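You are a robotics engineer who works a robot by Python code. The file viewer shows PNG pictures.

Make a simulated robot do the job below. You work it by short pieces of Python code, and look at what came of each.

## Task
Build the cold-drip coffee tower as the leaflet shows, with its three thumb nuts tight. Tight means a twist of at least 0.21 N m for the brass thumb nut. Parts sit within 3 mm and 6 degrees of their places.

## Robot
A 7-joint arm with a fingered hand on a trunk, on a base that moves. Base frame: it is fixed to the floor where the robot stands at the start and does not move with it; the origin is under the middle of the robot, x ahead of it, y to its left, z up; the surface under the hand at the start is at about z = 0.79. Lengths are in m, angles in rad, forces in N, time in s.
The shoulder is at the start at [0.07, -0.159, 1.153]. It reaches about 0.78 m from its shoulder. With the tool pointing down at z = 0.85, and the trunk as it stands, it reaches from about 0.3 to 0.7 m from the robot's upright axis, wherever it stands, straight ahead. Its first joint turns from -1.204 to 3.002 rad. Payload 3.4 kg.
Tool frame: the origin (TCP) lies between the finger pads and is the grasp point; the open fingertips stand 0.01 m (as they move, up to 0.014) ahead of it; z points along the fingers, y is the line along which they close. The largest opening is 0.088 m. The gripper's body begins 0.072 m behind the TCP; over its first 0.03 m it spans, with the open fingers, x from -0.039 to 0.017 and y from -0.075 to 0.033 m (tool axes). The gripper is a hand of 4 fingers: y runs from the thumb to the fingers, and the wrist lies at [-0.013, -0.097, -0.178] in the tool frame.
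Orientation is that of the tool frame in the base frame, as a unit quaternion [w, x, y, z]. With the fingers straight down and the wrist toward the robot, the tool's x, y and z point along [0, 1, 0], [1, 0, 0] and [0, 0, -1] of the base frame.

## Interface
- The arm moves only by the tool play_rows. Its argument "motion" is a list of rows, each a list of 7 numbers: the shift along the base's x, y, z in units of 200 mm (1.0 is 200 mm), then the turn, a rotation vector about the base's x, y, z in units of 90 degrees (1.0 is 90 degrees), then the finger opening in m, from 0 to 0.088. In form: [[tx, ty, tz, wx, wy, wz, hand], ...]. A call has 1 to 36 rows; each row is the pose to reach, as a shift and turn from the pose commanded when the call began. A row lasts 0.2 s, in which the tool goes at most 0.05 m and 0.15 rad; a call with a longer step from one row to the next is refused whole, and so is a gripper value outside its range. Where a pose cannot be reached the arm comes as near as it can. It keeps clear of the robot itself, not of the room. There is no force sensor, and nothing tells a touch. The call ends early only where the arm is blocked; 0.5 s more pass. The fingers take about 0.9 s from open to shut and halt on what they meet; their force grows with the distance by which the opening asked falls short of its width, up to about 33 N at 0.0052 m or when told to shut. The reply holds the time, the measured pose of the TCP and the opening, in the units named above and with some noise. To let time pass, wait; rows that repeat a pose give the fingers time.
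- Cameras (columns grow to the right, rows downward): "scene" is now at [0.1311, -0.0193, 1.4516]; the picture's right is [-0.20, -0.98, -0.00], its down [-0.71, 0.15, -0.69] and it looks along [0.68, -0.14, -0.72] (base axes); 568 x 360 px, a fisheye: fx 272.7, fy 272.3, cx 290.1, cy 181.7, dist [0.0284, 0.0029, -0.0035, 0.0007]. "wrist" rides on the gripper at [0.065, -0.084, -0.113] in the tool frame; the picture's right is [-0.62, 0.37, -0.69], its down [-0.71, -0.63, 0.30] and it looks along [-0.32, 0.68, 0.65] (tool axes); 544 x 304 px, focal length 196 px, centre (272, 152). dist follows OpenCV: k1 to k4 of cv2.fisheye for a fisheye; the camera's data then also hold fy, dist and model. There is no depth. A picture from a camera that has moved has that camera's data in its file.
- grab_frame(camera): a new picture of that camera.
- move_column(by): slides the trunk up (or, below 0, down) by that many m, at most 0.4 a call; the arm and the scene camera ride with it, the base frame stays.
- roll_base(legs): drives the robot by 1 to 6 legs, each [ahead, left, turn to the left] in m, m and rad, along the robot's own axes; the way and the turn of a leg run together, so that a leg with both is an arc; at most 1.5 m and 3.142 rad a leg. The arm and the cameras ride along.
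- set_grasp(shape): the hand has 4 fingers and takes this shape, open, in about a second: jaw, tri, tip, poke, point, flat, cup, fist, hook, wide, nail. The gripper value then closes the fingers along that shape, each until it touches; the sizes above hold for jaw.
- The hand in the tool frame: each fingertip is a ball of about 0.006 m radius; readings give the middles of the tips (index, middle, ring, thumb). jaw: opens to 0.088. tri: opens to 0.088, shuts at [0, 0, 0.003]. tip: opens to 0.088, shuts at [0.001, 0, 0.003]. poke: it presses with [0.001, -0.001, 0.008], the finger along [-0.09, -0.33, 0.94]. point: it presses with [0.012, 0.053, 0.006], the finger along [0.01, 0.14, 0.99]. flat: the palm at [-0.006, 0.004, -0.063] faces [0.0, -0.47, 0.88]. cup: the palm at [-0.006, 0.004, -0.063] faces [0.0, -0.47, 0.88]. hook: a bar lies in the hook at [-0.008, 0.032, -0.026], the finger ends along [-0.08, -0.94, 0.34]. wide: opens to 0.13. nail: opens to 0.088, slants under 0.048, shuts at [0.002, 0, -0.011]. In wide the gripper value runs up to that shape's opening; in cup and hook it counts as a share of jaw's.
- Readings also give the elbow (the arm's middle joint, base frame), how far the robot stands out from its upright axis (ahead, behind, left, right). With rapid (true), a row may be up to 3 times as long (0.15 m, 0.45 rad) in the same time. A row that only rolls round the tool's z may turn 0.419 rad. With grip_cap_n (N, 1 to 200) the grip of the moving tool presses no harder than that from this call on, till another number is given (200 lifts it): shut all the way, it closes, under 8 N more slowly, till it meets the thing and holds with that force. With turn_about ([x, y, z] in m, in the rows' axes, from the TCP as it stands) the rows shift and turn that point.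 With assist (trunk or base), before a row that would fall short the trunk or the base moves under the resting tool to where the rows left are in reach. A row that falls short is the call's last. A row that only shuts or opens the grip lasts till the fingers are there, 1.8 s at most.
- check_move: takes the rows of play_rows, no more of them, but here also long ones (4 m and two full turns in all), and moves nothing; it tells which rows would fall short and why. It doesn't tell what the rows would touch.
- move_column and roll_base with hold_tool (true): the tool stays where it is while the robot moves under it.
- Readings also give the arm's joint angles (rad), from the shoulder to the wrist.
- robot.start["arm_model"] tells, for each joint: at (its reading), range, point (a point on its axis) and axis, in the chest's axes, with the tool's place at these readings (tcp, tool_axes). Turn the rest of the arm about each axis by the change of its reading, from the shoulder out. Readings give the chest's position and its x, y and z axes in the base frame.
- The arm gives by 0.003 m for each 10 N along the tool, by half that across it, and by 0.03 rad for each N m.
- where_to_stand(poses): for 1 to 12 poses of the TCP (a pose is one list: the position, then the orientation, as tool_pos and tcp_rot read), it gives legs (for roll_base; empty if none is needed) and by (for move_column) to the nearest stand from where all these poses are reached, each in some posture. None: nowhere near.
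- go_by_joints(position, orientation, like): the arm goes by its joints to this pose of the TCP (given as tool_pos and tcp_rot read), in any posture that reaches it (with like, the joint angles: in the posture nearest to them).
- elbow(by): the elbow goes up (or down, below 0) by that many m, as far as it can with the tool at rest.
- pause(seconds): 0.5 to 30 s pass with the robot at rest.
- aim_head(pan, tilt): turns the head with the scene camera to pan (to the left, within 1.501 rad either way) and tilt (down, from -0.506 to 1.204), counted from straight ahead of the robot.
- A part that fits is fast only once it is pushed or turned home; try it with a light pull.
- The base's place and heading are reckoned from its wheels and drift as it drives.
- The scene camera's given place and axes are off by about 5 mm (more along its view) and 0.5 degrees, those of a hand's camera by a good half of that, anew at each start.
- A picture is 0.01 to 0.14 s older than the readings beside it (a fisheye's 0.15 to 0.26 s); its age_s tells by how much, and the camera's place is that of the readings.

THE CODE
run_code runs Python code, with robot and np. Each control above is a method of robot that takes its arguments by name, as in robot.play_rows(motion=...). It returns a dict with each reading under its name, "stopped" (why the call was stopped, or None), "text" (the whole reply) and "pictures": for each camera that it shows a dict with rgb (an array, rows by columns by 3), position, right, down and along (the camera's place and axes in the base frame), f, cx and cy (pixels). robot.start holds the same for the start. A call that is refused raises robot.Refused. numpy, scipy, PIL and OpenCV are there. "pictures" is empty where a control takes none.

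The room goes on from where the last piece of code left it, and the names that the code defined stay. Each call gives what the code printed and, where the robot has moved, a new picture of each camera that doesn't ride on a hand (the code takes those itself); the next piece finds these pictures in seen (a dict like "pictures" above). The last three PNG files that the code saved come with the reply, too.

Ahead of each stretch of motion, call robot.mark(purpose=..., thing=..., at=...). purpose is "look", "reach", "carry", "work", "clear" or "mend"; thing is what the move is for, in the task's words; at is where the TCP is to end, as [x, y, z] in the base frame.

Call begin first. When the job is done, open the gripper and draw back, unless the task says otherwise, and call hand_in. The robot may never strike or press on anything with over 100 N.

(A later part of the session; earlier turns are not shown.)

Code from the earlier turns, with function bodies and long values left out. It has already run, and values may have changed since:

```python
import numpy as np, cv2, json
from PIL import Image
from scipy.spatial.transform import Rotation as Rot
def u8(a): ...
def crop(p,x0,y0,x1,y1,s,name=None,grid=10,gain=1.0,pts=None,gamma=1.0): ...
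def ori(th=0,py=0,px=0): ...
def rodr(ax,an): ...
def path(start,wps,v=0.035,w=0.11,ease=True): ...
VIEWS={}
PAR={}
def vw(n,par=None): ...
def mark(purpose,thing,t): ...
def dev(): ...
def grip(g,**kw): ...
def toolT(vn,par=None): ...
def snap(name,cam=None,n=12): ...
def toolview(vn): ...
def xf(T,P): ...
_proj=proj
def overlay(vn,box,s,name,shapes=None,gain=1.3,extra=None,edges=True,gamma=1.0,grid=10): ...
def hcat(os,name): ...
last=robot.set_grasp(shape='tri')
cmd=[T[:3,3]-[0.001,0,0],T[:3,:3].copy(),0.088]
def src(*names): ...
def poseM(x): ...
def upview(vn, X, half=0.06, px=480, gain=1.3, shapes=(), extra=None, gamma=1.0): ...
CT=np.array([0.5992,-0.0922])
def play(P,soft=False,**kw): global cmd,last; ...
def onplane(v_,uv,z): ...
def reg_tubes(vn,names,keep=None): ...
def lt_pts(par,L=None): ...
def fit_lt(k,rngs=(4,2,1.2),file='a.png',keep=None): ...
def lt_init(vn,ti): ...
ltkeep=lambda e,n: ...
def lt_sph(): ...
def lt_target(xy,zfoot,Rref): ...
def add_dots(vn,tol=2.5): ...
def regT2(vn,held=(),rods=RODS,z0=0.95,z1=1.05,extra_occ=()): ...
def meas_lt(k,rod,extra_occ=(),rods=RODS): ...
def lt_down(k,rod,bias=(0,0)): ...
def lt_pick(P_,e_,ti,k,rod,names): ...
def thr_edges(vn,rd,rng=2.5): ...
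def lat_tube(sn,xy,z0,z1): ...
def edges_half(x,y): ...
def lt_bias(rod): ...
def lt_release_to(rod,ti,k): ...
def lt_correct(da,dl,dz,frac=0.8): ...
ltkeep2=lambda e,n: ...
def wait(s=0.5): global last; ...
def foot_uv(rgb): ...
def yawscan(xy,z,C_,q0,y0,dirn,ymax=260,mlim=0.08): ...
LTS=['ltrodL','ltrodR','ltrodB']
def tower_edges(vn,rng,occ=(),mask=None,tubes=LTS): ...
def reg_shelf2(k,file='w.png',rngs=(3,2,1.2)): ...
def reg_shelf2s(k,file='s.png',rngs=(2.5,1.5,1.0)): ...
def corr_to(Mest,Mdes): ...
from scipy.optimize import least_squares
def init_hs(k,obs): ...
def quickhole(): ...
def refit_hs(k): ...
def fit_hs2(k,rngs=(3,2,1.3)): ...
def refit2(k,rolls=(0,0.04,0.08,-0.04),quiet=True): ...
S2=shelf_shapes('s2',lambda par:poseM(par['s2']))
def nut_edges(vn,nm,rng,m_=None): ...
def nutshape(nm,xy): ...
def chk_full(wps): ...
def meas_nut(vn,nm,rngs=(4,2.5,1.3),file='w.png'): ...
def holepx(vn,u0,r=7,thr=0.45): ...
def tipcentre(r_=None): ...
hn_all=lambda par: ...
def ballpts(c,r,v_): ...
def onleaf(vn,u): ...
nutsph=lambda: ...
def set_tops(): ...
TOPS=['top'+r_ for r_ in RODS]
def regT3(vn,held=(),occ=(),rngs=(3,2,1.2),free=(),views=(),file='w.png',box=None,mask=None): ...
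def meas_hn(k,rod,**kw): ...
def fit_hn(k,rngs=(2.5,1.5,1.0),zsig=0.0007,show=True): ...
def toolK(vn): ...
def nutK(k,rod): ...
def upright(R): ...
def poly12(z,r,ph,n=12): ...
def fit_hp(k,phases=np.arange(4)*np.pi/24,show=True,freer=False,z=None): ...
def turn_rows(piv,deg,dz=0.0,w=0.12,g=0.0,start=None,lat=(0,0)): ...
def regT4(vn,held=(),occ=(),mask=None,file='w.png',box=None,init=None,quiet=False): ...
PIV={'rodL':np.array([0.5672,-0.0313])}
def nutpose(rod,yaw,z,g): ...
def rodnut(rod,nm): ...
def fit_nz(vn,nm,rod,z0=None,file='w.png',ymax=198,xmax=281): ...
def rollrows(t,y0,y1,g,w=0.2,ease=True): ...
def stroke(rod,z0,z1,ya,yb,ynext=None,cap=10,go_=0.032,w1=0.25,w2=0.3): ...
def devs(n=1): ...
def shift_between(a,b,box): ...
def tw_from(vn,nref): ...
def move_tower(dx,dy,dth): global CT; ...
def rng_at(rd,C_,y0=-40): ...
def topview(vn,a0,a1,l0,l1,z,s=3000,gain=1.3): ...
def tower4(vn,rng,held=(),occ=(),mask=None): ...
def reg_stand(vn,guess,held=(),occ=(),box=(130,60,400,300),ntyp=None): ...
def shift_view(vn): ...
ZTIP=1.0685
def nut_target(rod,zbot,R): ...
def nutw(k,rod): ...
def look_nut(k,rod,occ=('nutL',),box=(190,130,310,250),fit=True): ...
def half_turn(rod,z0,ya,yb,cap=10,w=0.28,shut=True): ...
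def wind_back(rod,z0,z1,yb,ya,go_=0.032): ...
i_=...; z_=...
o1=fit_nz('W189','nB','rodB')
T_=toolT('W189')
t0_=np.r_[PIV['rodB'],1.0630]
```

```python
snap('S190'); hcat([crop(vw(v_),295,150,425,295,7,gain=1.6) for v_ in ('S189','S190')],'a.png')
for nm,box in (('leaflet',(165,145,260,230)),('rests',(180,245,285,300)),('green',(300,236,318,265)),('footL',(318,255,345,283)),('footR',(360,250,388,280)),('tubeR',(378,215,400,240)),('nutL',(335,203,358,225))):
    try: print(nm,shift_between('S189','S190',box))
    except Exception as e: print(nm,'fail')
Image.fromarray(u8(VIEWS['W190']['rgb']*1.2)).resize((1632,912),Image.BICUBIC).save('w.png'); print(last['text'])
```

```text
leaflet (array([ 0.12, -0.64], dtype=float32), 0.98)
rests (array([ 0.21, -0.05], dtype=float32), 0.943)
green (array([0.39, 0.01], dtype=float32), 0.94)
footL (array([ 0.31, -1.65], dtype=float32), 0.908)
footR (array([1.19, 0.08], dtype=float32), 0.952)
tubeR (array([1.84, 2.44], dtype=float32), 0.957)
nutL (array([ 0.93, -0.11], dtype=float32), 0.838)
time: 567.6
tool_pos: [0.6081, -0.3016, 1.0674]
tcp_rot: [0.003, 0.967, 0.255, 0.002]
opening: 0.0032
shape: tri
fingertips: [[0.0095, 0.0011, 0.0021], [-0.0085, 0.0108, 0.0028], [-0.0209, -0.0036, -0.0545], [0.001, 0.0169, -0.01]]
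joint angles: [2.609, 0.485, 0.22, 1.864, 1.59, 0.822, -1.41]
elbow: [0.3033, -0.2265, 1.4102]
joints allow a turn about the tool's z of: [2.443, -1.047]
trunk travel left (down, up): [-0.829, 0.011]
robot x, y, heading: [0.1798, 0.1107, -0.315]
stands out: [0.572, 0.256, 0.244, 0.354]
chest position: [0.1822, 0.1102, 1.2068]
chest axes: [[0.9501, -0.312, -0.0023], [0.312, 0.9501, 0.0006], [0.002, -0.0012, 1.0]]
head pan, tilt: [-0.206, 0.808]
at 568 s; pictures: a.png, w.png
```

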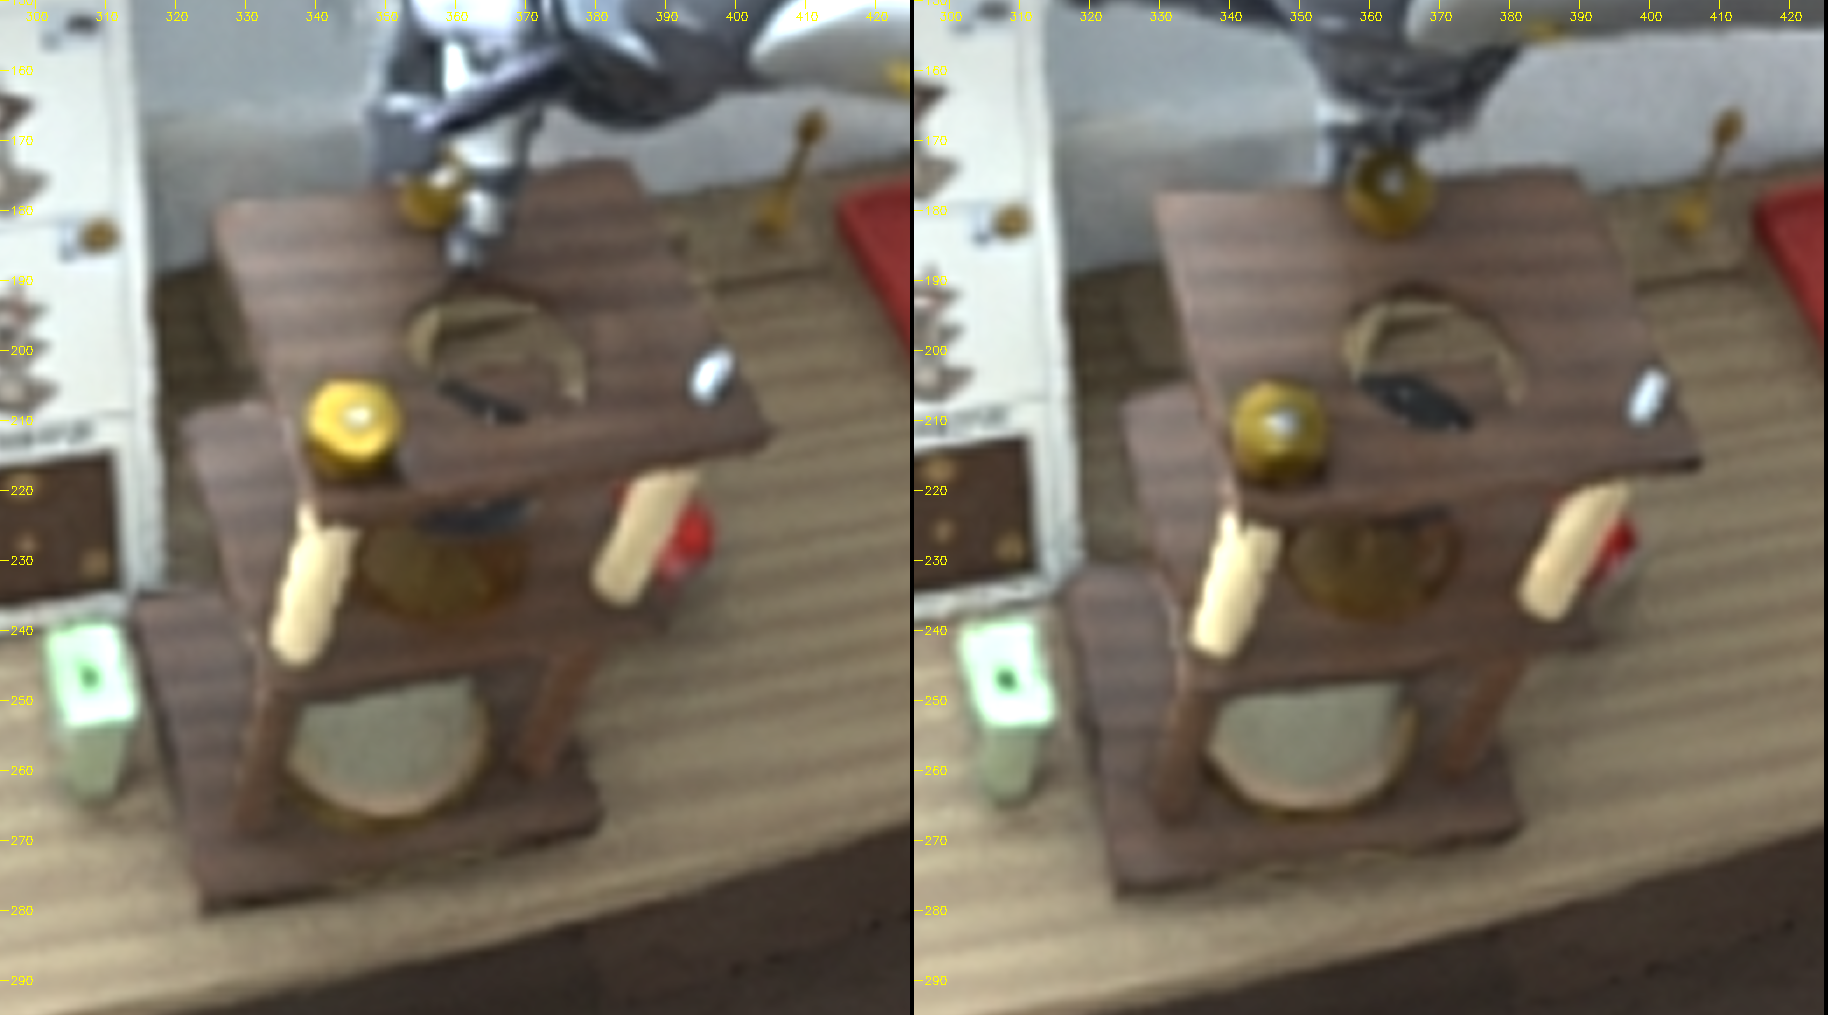

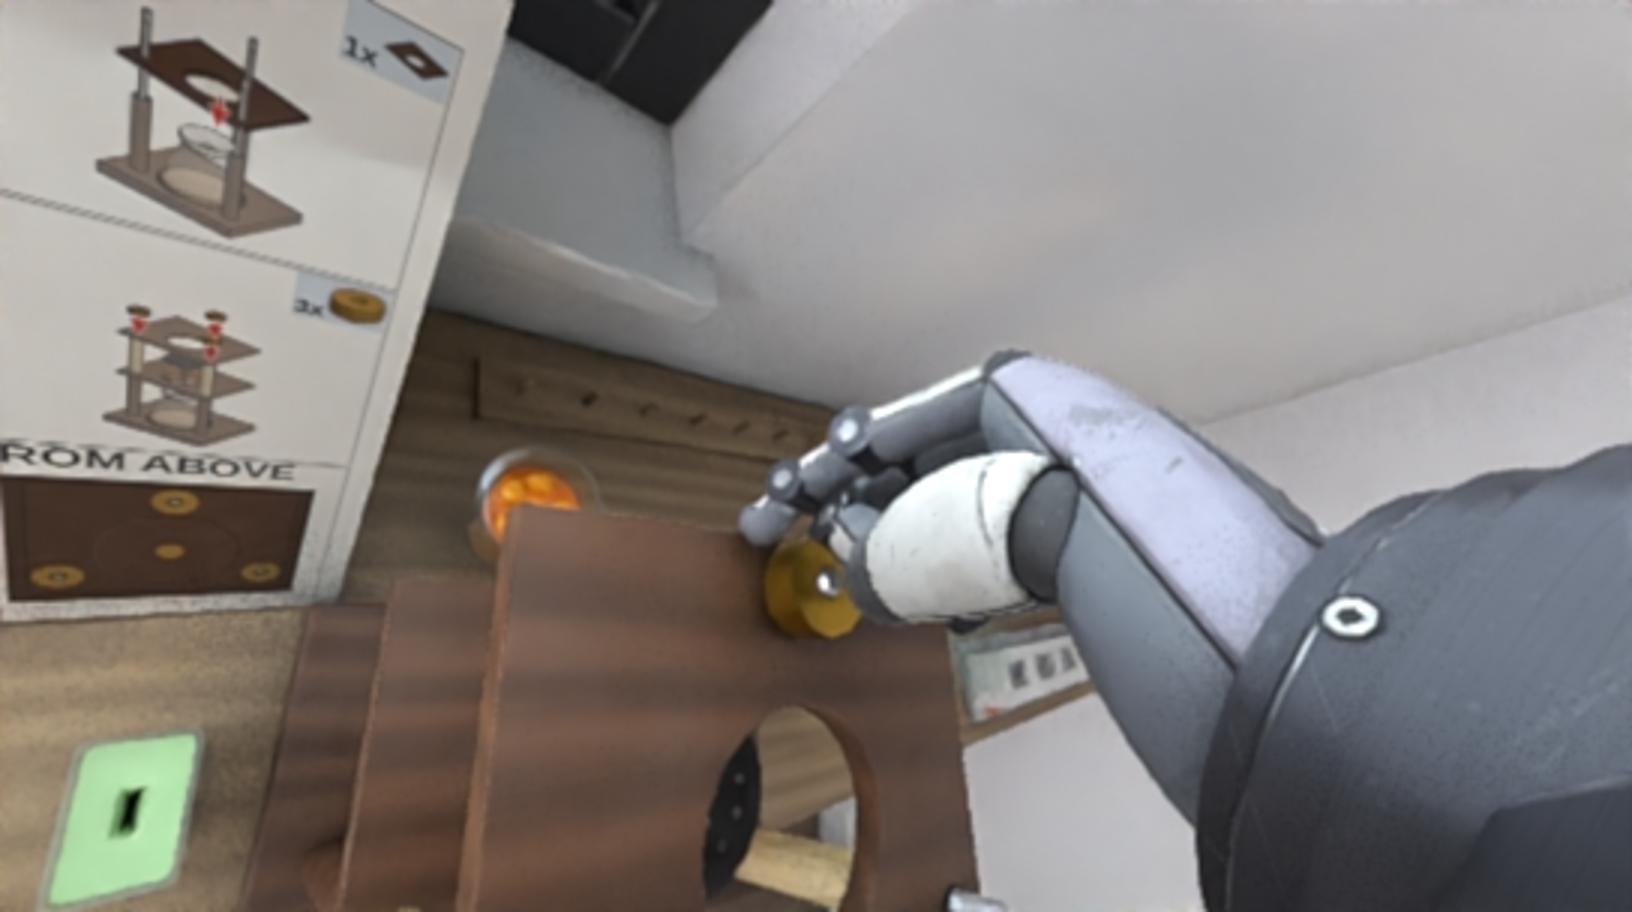

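```python
t_=cmd[0]+[0.002,0.002,0.02]; mark('mend','second brass thumb nut',t_)
play([(cmd[0],cmd[1],0.0)]*2+path(cmd,[(t_,cmd[1],0.0)],0.003,0.05),grip_cap_n=4); dev(); print(last['fingertips'])
play([(t_+[0,0,0.004],cmd[1],0.036)]*2); snap('W191'); snap('S191'); hcat([crop(vw(v_),295,150,425,295,7,gain=1.6) for v_ in ('S189','S191')],'a.png')
for nm,box in (('leaflet',(165,145,260,230)),('rests',(180,245,285,300)),('green',(300,236,318,265)),('footL',(318,255,345,283)),('footR',(360,250,388,280)),('tubeR',(378,215,400,240)),('nutL',(335,203,358,225))):
    try: print(nm,shift_between('S189','S191',box))
    except Exception as e: print(nm,'fail')
overlay('W191',(110,90,340,300),6,'w.png',shapes=LTS+TOPS+['sw.box','nB']+S2,gain=1.3);
```

```text
t 570.1 pos [ 0.6621 -0.0886  1.0824] err mm [ 1.3  0.2 -0.6] mrad [-1.  2.  0.] open 0.0023 stopped None
  actual [ 0.6618 -0.0891  1.0817] dev mm [ 1.  -0.3 -1.3] mrad [-1.4  3.1 -0.2]
[[0.0072, 0.0013, 0.0022], [-0.0048, 0.0148, 0.0057], [-0.0209, -0.0049, -0.0528], [-0.0025, 0.0014, -0.0007]]
t 571.0 pos [ 0.6605 -0.0874  1.0879] err mm [-0.3  1.4  0.9] mrad [-1.  2.  0.] open 0.0336 stopped None
leaflet (array([ 0.28, -0.81], dtype=float32), 0.976)
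rests (array([ 0.32, -0.39], dtype=float32), 0.868)
green (array([ 0.16, -0.25], dtype=float32), 0.947)
footL (array([-0.06, -2.45], dtype=float32), 0.88)
footR (array([ 1.01, -0.32], dtype=float32), 0.954)
tubeR (array([ 0.62, -0.76], dtype=float32), 0.972)
nutL (array([-0.43, -3.69], dtype=float32), 0.881)
at 571 s; pictures: scene, a.png, w.png
```

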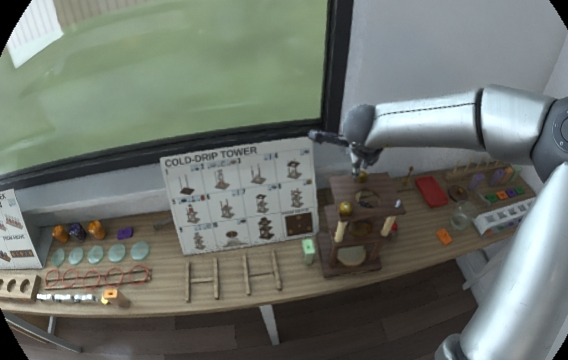

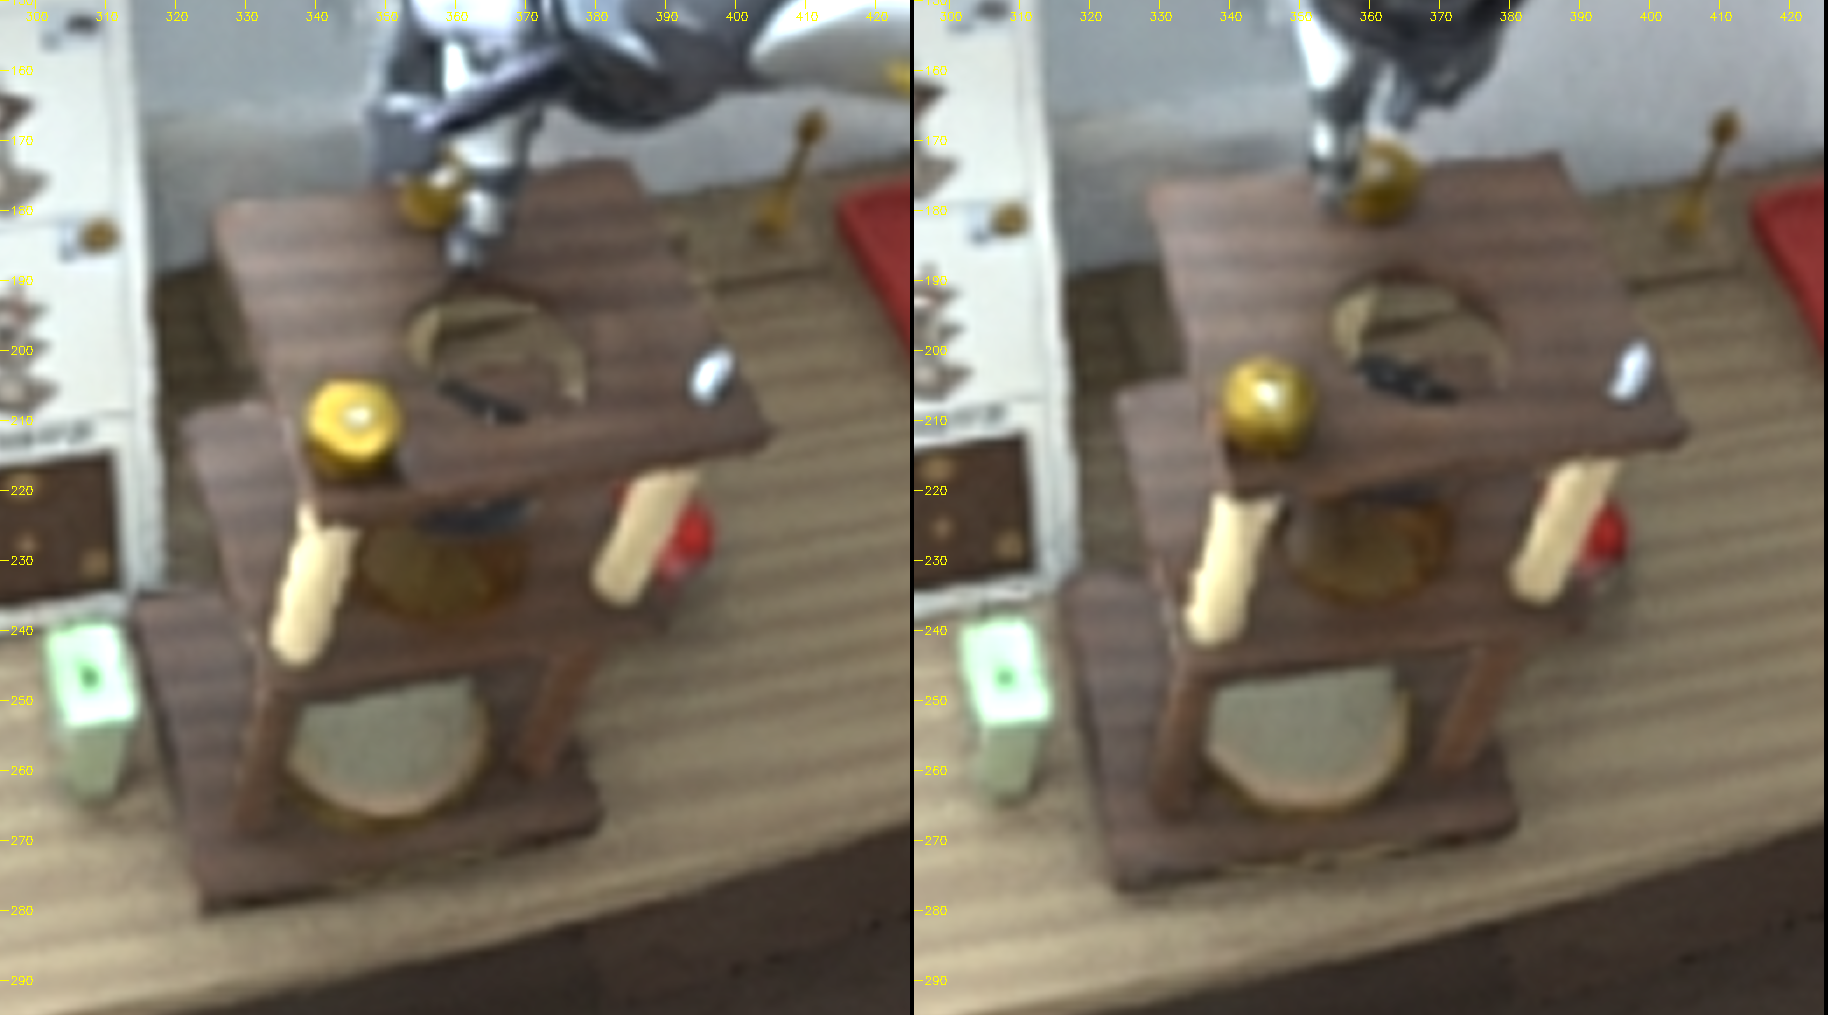

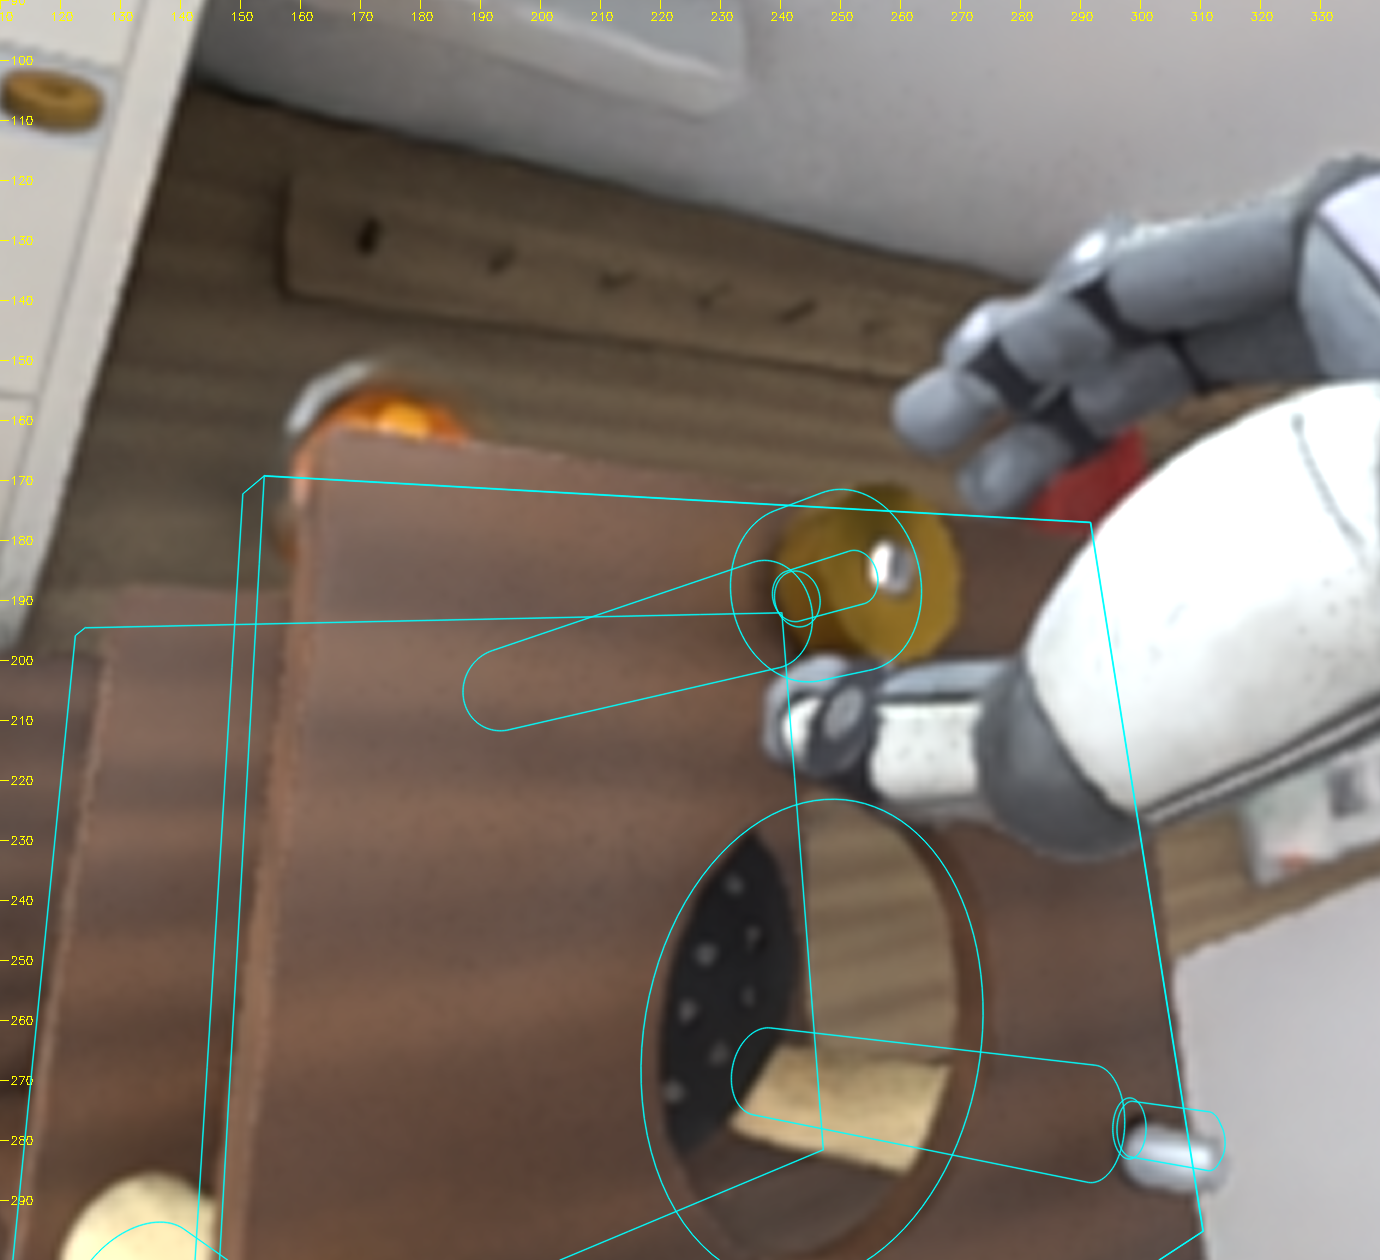

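```python
def fit_tower(vn,obs,nref,held=(),occ=(),box=(110,90,340,300)):
    """obs: (point on the tower model, pixel); finds the shift and turn of the tower, applies it, refines by edges"""
    par=dict(PAR); par['n_'+vn]=np.array(nref,float); v_=vw(vn,par); X_=np.array([o[0] for o in obs],float); U_=np.array([o[1] for o in obs],float); c0=np.r_[CT,0]
    f_=lambda p:(_proj(v_,(X_-c0)@rodr([0,0,1],p[2]).T+c0+[p[0],p[1],0])-U_).ravel()
    r_=least_squares(f_,np.zeros(3)); print('first',(r_.x[:2]*1000).round(1),np.degrees(r_.x[2]).round(2),r_.fun.round(1)); move_tower(r_.x[0],r_.x[1],np.degrees(r_.x[2]))
    regT4(vn,held=held,occ=occ,init=nref,box=box,quiet=True); return tw_from(vn,nref)
M_=poseM(PAR['s2'])
Tw_=fit_tower('W191',[(xf(M_,[0.075,0.075,0]),(165,161.3)),(np.r_[PAR['rodB'][:2],ZTIP],(259.3,184.3)),(np.r_[PAR['rodR'][:2],1.0515],(299.5,281.5))],[0.0005,0,0.0033,0.002,0.001,-0.005],held=['nB'],occ=['nutL'])
```

```text
first [ 2.2 -4.5] -3.46 [ 0.2  0.  -0.3  0.1 -0.1 -0.1]
inl [np.int64(335), np.int64(335)] n [ -1.1  -0.5   3.9  -5.1   5.4 -12. ] tool-cmd [-0.5 -0.5 -2.4]
W191 rodL [ 0.6 -0.1  0.5] CT [1.2 0.2 0.4] deg [ 0.3  -0.54  0.09]
at 571 s; pictures: w.png
```

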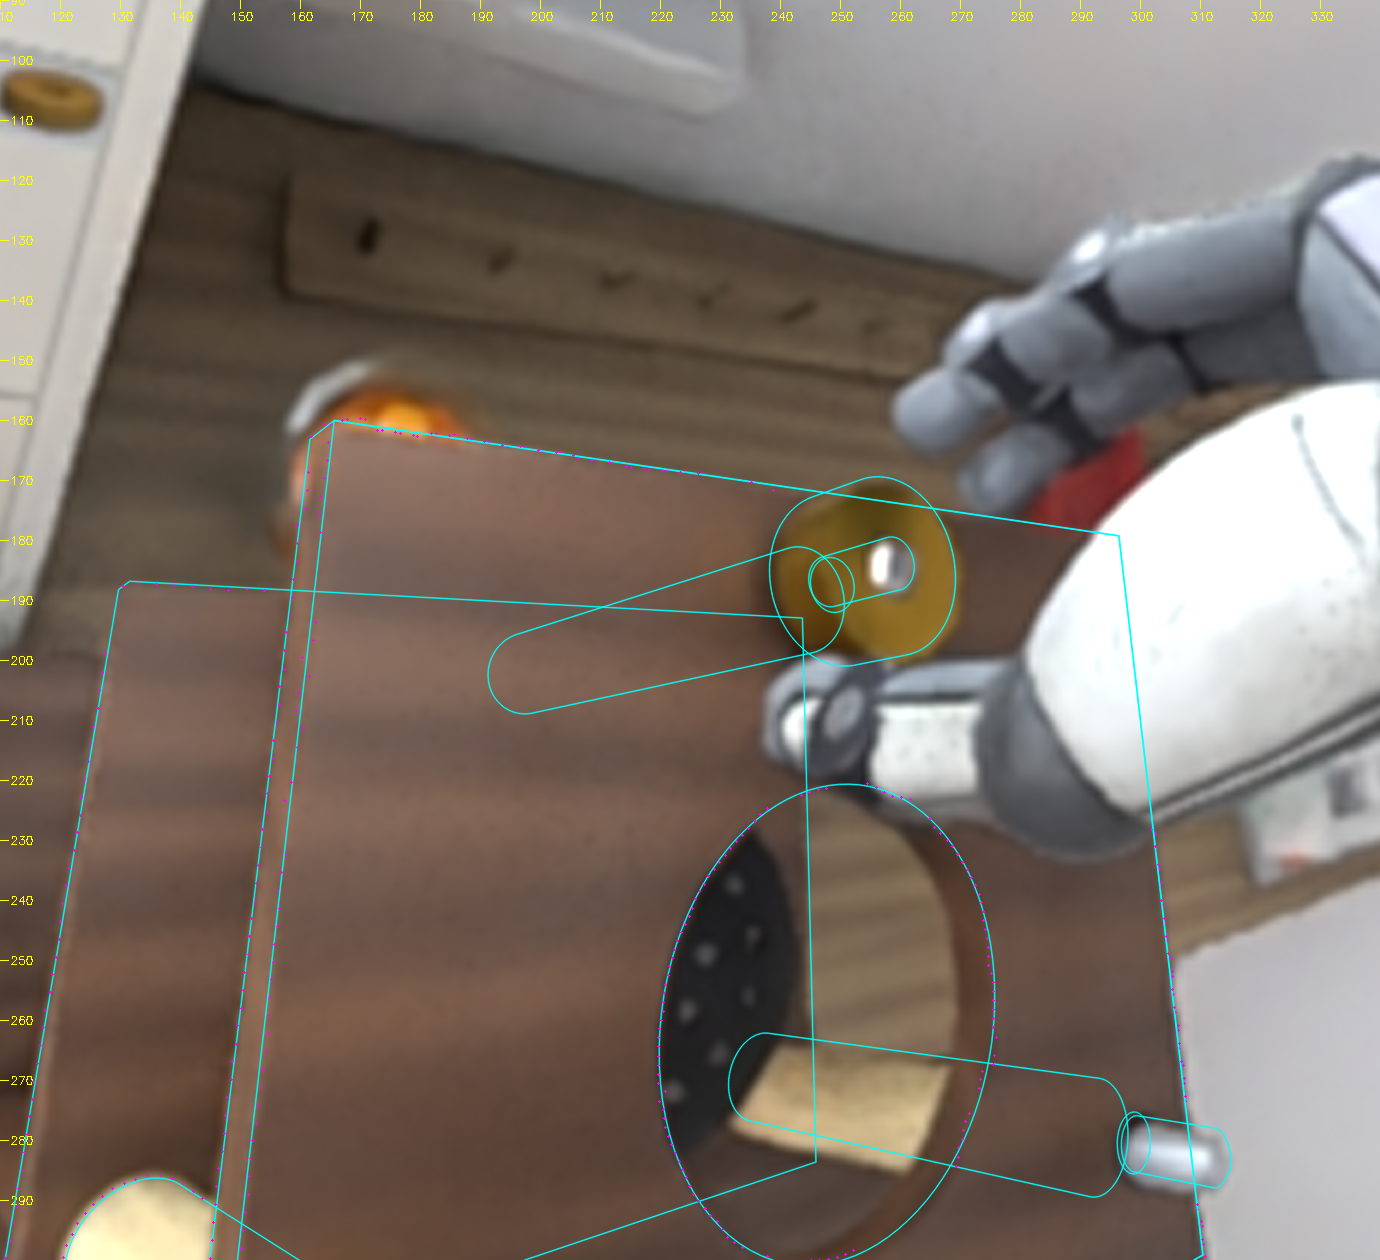

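```python
def rod_in_tool(vn,rod):
    T_=toolT(vn); p=xf(np.linalg.inv(T_),np.r_[PAR[rod][:2],1.064]); print('rod in tool',(p*1000).round(1)); return p
p_=rod_in_tool('W191','rodB'); PIV['rodB']=(cmd[0]+cmd[1]@p_)[:2]-(cmd[1]@[0.0003,0.0005,0])[:2]; print(PIV['rodB'])
t0_=np.r_[PIV['rodB'],1.0635]; mark('work','second brass thumb nut',t0_)
play(path(cmd,[(t0_+[0,0,0.014],cmd[1],0.036),(t0_,cmd[1],0.034)],0.008,0.05)+[(t0_,cmd[1],0.034)]); dev(); print([last['fingertips'][i] for i in (0,1,3)])
snap('W192'); regT4('W192',held=['nB'],occ=['nutL'],quiet=True,file=None,init=PAR['n_W191']); fit_nz('W192','nB','rodB'); p_=rod_in_tool('W192','rodB')
```

```text
rod in tool [-5.8 10.3 20.7]
[ 0.66395516 -0.09990178]
t 572.4 pos [ 0.6637 -0.0977  1.0642] err mm [-0.2  2.2  0.7] mrad [2. 1. 0.] open 0.0347 stopped None
  actual [ 0.6632 -0.0983  1.0639] dev mm [-0.8  1.6  0.4] mrad [ 0.5  1.7 -0.6]
[[0.0076, 0.023, 0.0029], [-0.0071, 0.0228, 0.0026], [0.0005, -0.0238, 0.0013]]
inl [np.int64(335), np.int64(320)] n [ -1.    0.1   3.5  -2.4   6.1 -11.3] tool-cmd [-0.4 -1.1 -1.8]
nut bottom z 1.0548  gap to shelf 3.4 mm
rod in tool [ 0.4  0.  -2.3]
at 572 s; pictures: scene, w.png
```

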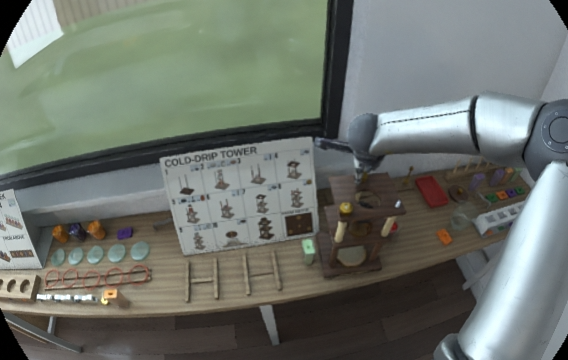

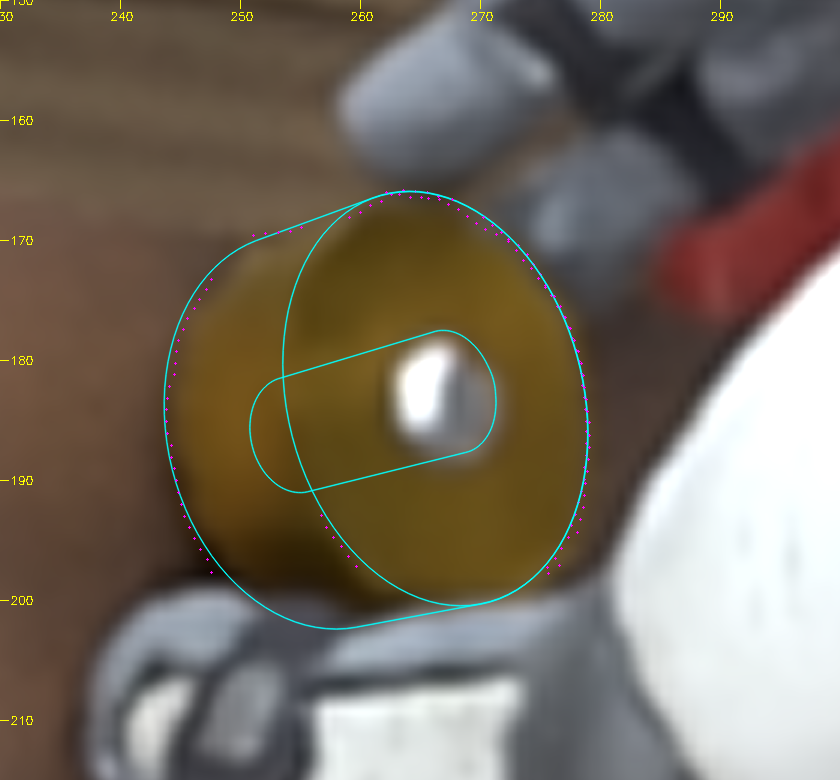

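```python
def tipsok():
    c,r=tipcentre(); print('   tips',[last['fingertips'][i] for i in (0,1,3)],'centre',(c*1000).round(1),'r %.1f'%(r*1000)); return r>0.0155 and abs(c[0])<0.004
grip(0.0,grip_cap_n=7); T0_=dev()
if tipsok():
    play([(cmd[0],cmd[1],0.0)]*2,grip_cap_n=18); dev()
    if tipsok():
        half_turn('rodB',1.0635,-42,-57,cap=18,w=0.1,shut=False); tipsok()
snap('W193'); crop(vw('W193'),225,145,305,220,10,name='a.png',gain=1.5,grid=5);
```

```text
t 573.2 pos [ 0.6637 -0.0975  1.0647] err mm [-0.3  2.4  1.2] mrad [2. 1. 0.] open 0.0204 stopped None
  actual [ 0.6626 -0.0978  1.0645] dev mm [-1.4  2.1  1. ] mrad [-0.1  1.9 -0.3]
   tips [[0.0072, 0.0158, 0.003], [-0.0068, 0.0139, 0.004], [-0.0003, -0.0179, 0.0029]] centre [ 2.3 -0.8] r 17.3
t 574.2 pos [ 0.6626 -0.0988  1.0643] err mm [-1.3  1.1  0.8] mrad [2. 1. 0.] open 0.0152 stopped None
  actual [ 0.6631 -0.0986  1.0643] dev mm [-0.9  1.3  0.8] mrad [-0.1  1.   0.2]
   tips [[0.0067, 0.0123, 0.0034], [-0.0077, 0.012, 0.0035], [0.0011, -0.0141, 0.0022]] centre [-0.2 -0. ] r 14.1
at 574 s; pictures: scene, a.png
```

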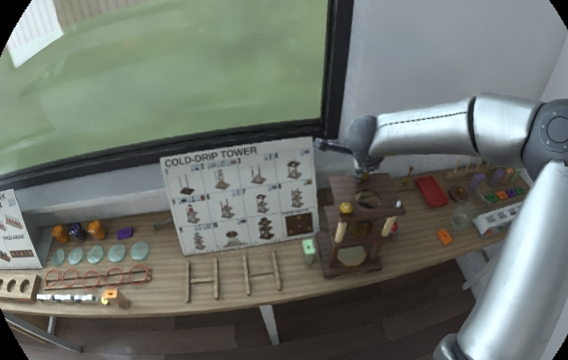

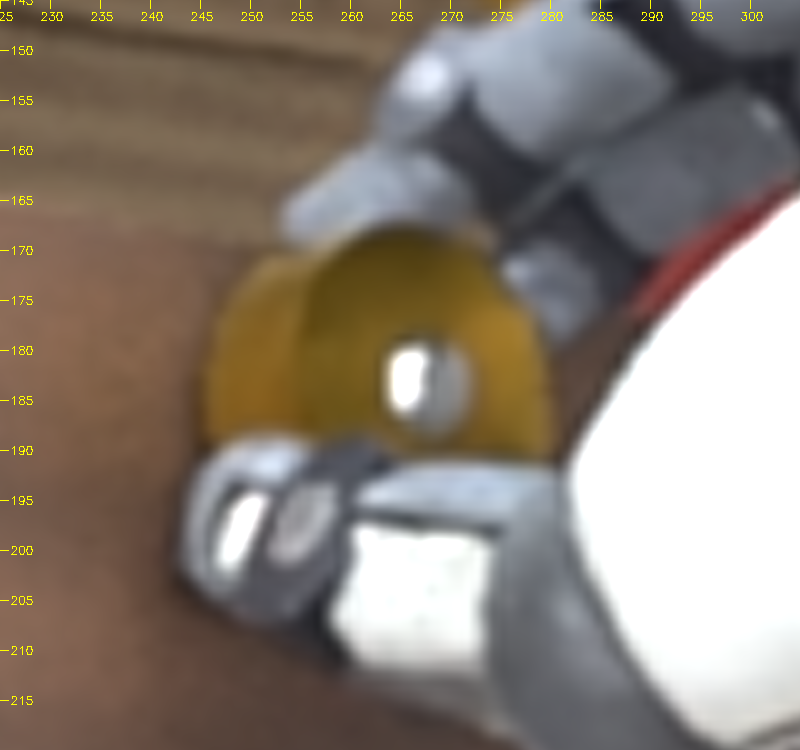

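```python
y_=-42
for i_ in range(2):
    tw_,yw_=half_turn('rodB',1.0635,y_,y_-12,cap=18,w=0.11,shut=False); y_-=12; c_,r_=tipcentre(); F_=np.array(last['fingertips'])[[0,1,3]]
    if yw_>11 or r_<0.0125 or F_[:,2].min()<-0.001: break
snap('W194'); crop(vw('W194'),225,145,305,220,10,name='a.png',gain=1.5,grid=5); print(y_,tipcentre())
```

```text
t 575.2 pos [ 0.6635 -0.0963  1.064 ] err mm [-0.5  3.6  0.5] mrad [4. 2. 5.] open 0.0146 stopped None
  actual [ 0.6638 -0.0967  1.0633] dev mm [-0.2  3.2 -0.2] mrad [3.  2.  6.2]
   twist of fingers -0.3 mm, arm 6.2 mrad [[0.0074, 0.0091, 0.0022], [-0.0081, 0.013, 0.0031], [0.0, -0.0125, 0.0019]]
t 576.4 pos [ 0.6656 -0.0975  1.0646] err mm [1.6 2.4 1.1] mrad [0. 0. 4.] open 0.0126 stopped None
  actual [ 0.6655 -0.0975  1.064 ] dev mm [1.6 2.4 0.5] mrad [-0.6 -0.5  3.5]
   twist of fingers 0.7 mm, arm 3.5 mrad [[0.0074, 0.0091, 0.0022], [-0.0089, 0.0127, 0.0038], [-0.0014, -0.0127, 0.002]]
-66 (array([-0.00301835,  0.00062942]), np.float64(0.013427308603976434))
at 576 s; pictures: scene, a.png
```

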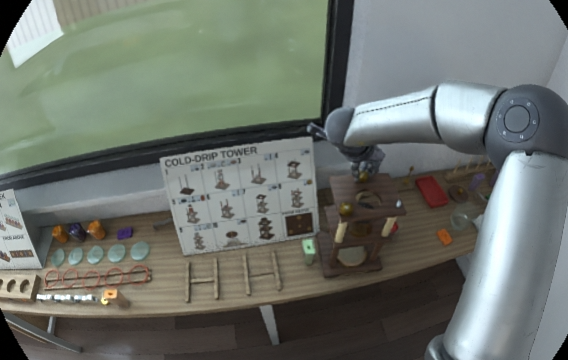

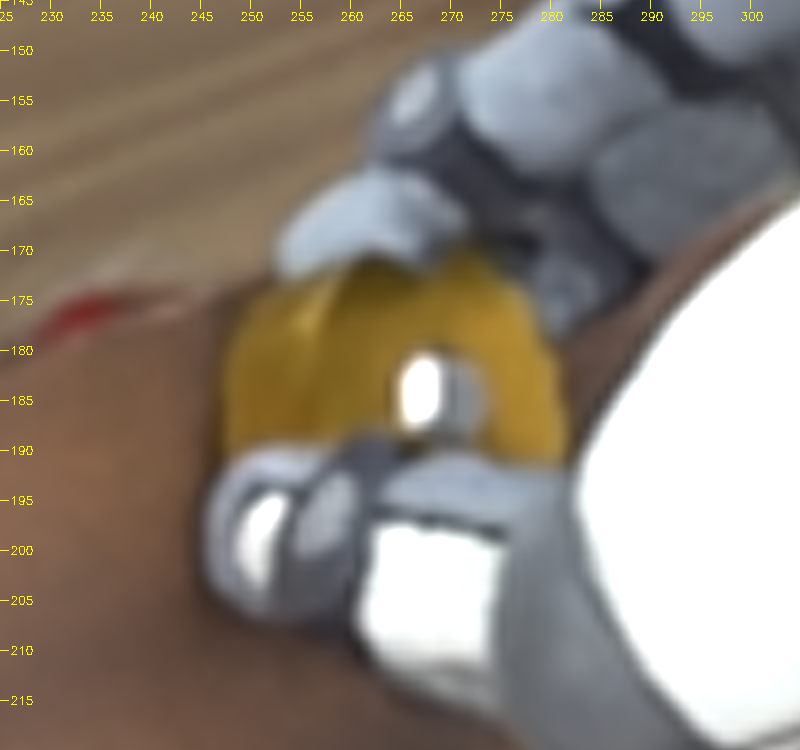

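```python
def rodpx(k):
    vn='W%d'%k; snap(vn); im=VIEWS[vn]['rgb']; sub=im[168:200,250:285]; m_=(sub[...,2]>0.72*sub[...,0])&(sub[...,2]>70)
    from scipy.ndimage import label
    lb,n_=label(m_); best_=None
    for i_ in range(1,n_+1):
        yy,xx=np.nonzero(lb==i_)
        if 25<len(yy)<130:
            u=np.array([250+xx.mean(),168+yy.mean()]); d=np.linalg.norm(u-[267.3,183])
            if best_ is None or d<best_[0]: best_=(d,u)
    if best_ is None: return None
    p=onplane(vw(toolview(vn)),[best_[1]],-0.0062)[0]; print('   rod px',best_[1].round(1),'in tool',(p*1000).round(1)); return p
p_=rodpx(195)
for i_ in range(2):
    PIV['rodB']=PIV['rodB']+(cmd[1]@[-0.0008,0,0])[:2]
    tw_,yw_=half_turn('rodB',1.0635,y_,y_-15,cap=18,w=0.14,shut=False); y_-=15; c_,r_=tipcentre(); p_=rodpx(196+i_)
    if yw_>11 or r_<0.012 or p_ is None or abs(p_[0])>0.004: break
crop(vw('W%d'%(196+i_)),225,145,305,220,10,name='a.png',gain=1.5,grid=5); print(y_,tipcentre())
```

```text
rod px [268.9 184.7] in tool [-1.4 -0.8 -6.2]
t 577.7 pos [ 0.6653 -0.098   1.0655] err mm [2.1 2.3 2. ] mrad [2. 0. 5.] open 0.0109 stopped None
  actual [ 0.665  -0.0979  1.0649] dev mm [1.8 2.3 1.4] mrad [1.6 0.6 3.8]
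   twist of fingers -0.5 mm, arm 3.8 mrad [[0.0074, 0.0091, 0.0022], [-0.0089, 0.0127, 0.0038], [-0.0002, -0.0128, 0.0015]]
   rod px [260.7 169.3] in tool [11.5  3.7 -6.2]
-81 (array([-0.00305582,  0.00045978]), np.float64(0.013563829259891946))
at 578 s; pictures: scene, a.png
```

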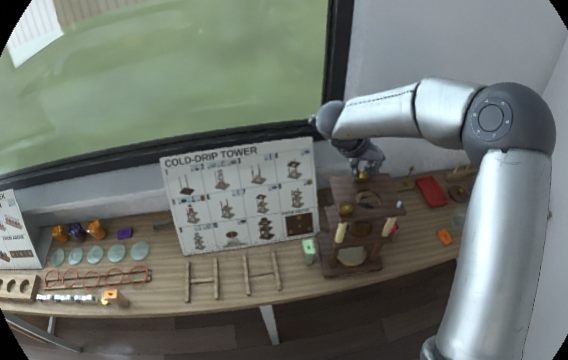

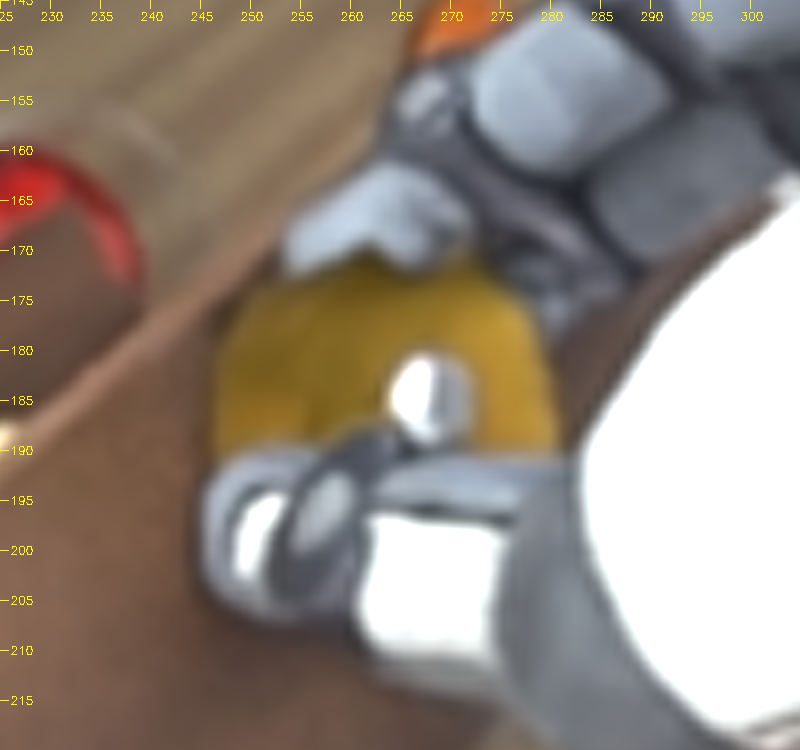

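```python
p_=snap('W197'); tipsok(); print(last['opening'], last['joint angles'])
from PIL import Image
Image.fromarray(np.clip(p_['rgb'],0,255).astype(np.uint8)).resize((1632,912),Image.LANCZOS).save('a.png')
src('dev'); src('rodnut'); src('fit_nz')
```

```text
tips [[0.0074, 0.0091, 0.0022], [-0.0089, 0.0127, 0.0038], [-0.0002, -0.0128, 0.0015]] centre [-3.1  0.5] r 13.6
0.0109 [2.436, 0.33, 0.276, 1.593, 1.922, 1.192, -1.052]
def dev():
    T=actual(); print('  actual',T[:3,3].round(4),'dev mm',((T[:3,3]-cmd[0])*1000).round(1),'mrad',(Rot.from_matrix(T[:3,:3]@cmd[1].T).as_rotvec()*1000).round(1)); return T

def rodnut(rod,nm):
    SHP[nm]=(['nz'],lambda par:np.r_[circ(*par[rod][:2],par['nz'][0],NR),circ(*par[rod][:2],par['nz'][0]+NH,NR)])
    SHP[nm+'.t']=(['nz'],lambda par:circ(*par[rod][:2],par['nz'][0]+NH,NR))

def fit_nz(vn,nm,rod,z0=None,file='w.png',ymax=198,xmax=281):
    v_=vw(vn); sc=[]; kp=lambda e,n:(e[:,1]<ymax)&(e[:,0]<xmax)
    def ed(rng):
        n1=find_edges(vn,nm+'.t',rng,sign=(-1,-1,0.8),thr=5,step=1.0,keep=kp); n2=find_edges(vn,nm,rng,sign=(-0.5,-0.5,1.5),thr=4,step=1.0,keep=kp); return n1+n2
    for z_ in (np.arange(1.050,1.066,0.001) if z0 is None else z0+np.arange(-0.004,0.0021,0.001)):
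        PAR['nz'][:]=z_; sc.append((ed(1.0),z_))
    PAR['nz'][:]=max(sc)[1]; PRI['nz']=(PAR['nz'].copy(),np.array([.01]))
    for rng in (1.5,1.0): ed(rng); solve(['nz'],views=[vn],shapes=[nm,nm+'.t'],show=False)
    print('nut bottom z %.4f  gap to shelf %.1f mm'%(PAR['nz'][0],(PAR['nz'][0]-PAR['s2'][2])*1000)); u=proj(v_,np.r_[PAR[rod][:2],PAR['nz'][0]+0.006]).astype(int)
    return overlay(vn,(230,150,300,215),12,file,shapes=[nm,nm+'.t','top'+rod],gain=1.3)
at 578 s; pictures: a.png
```

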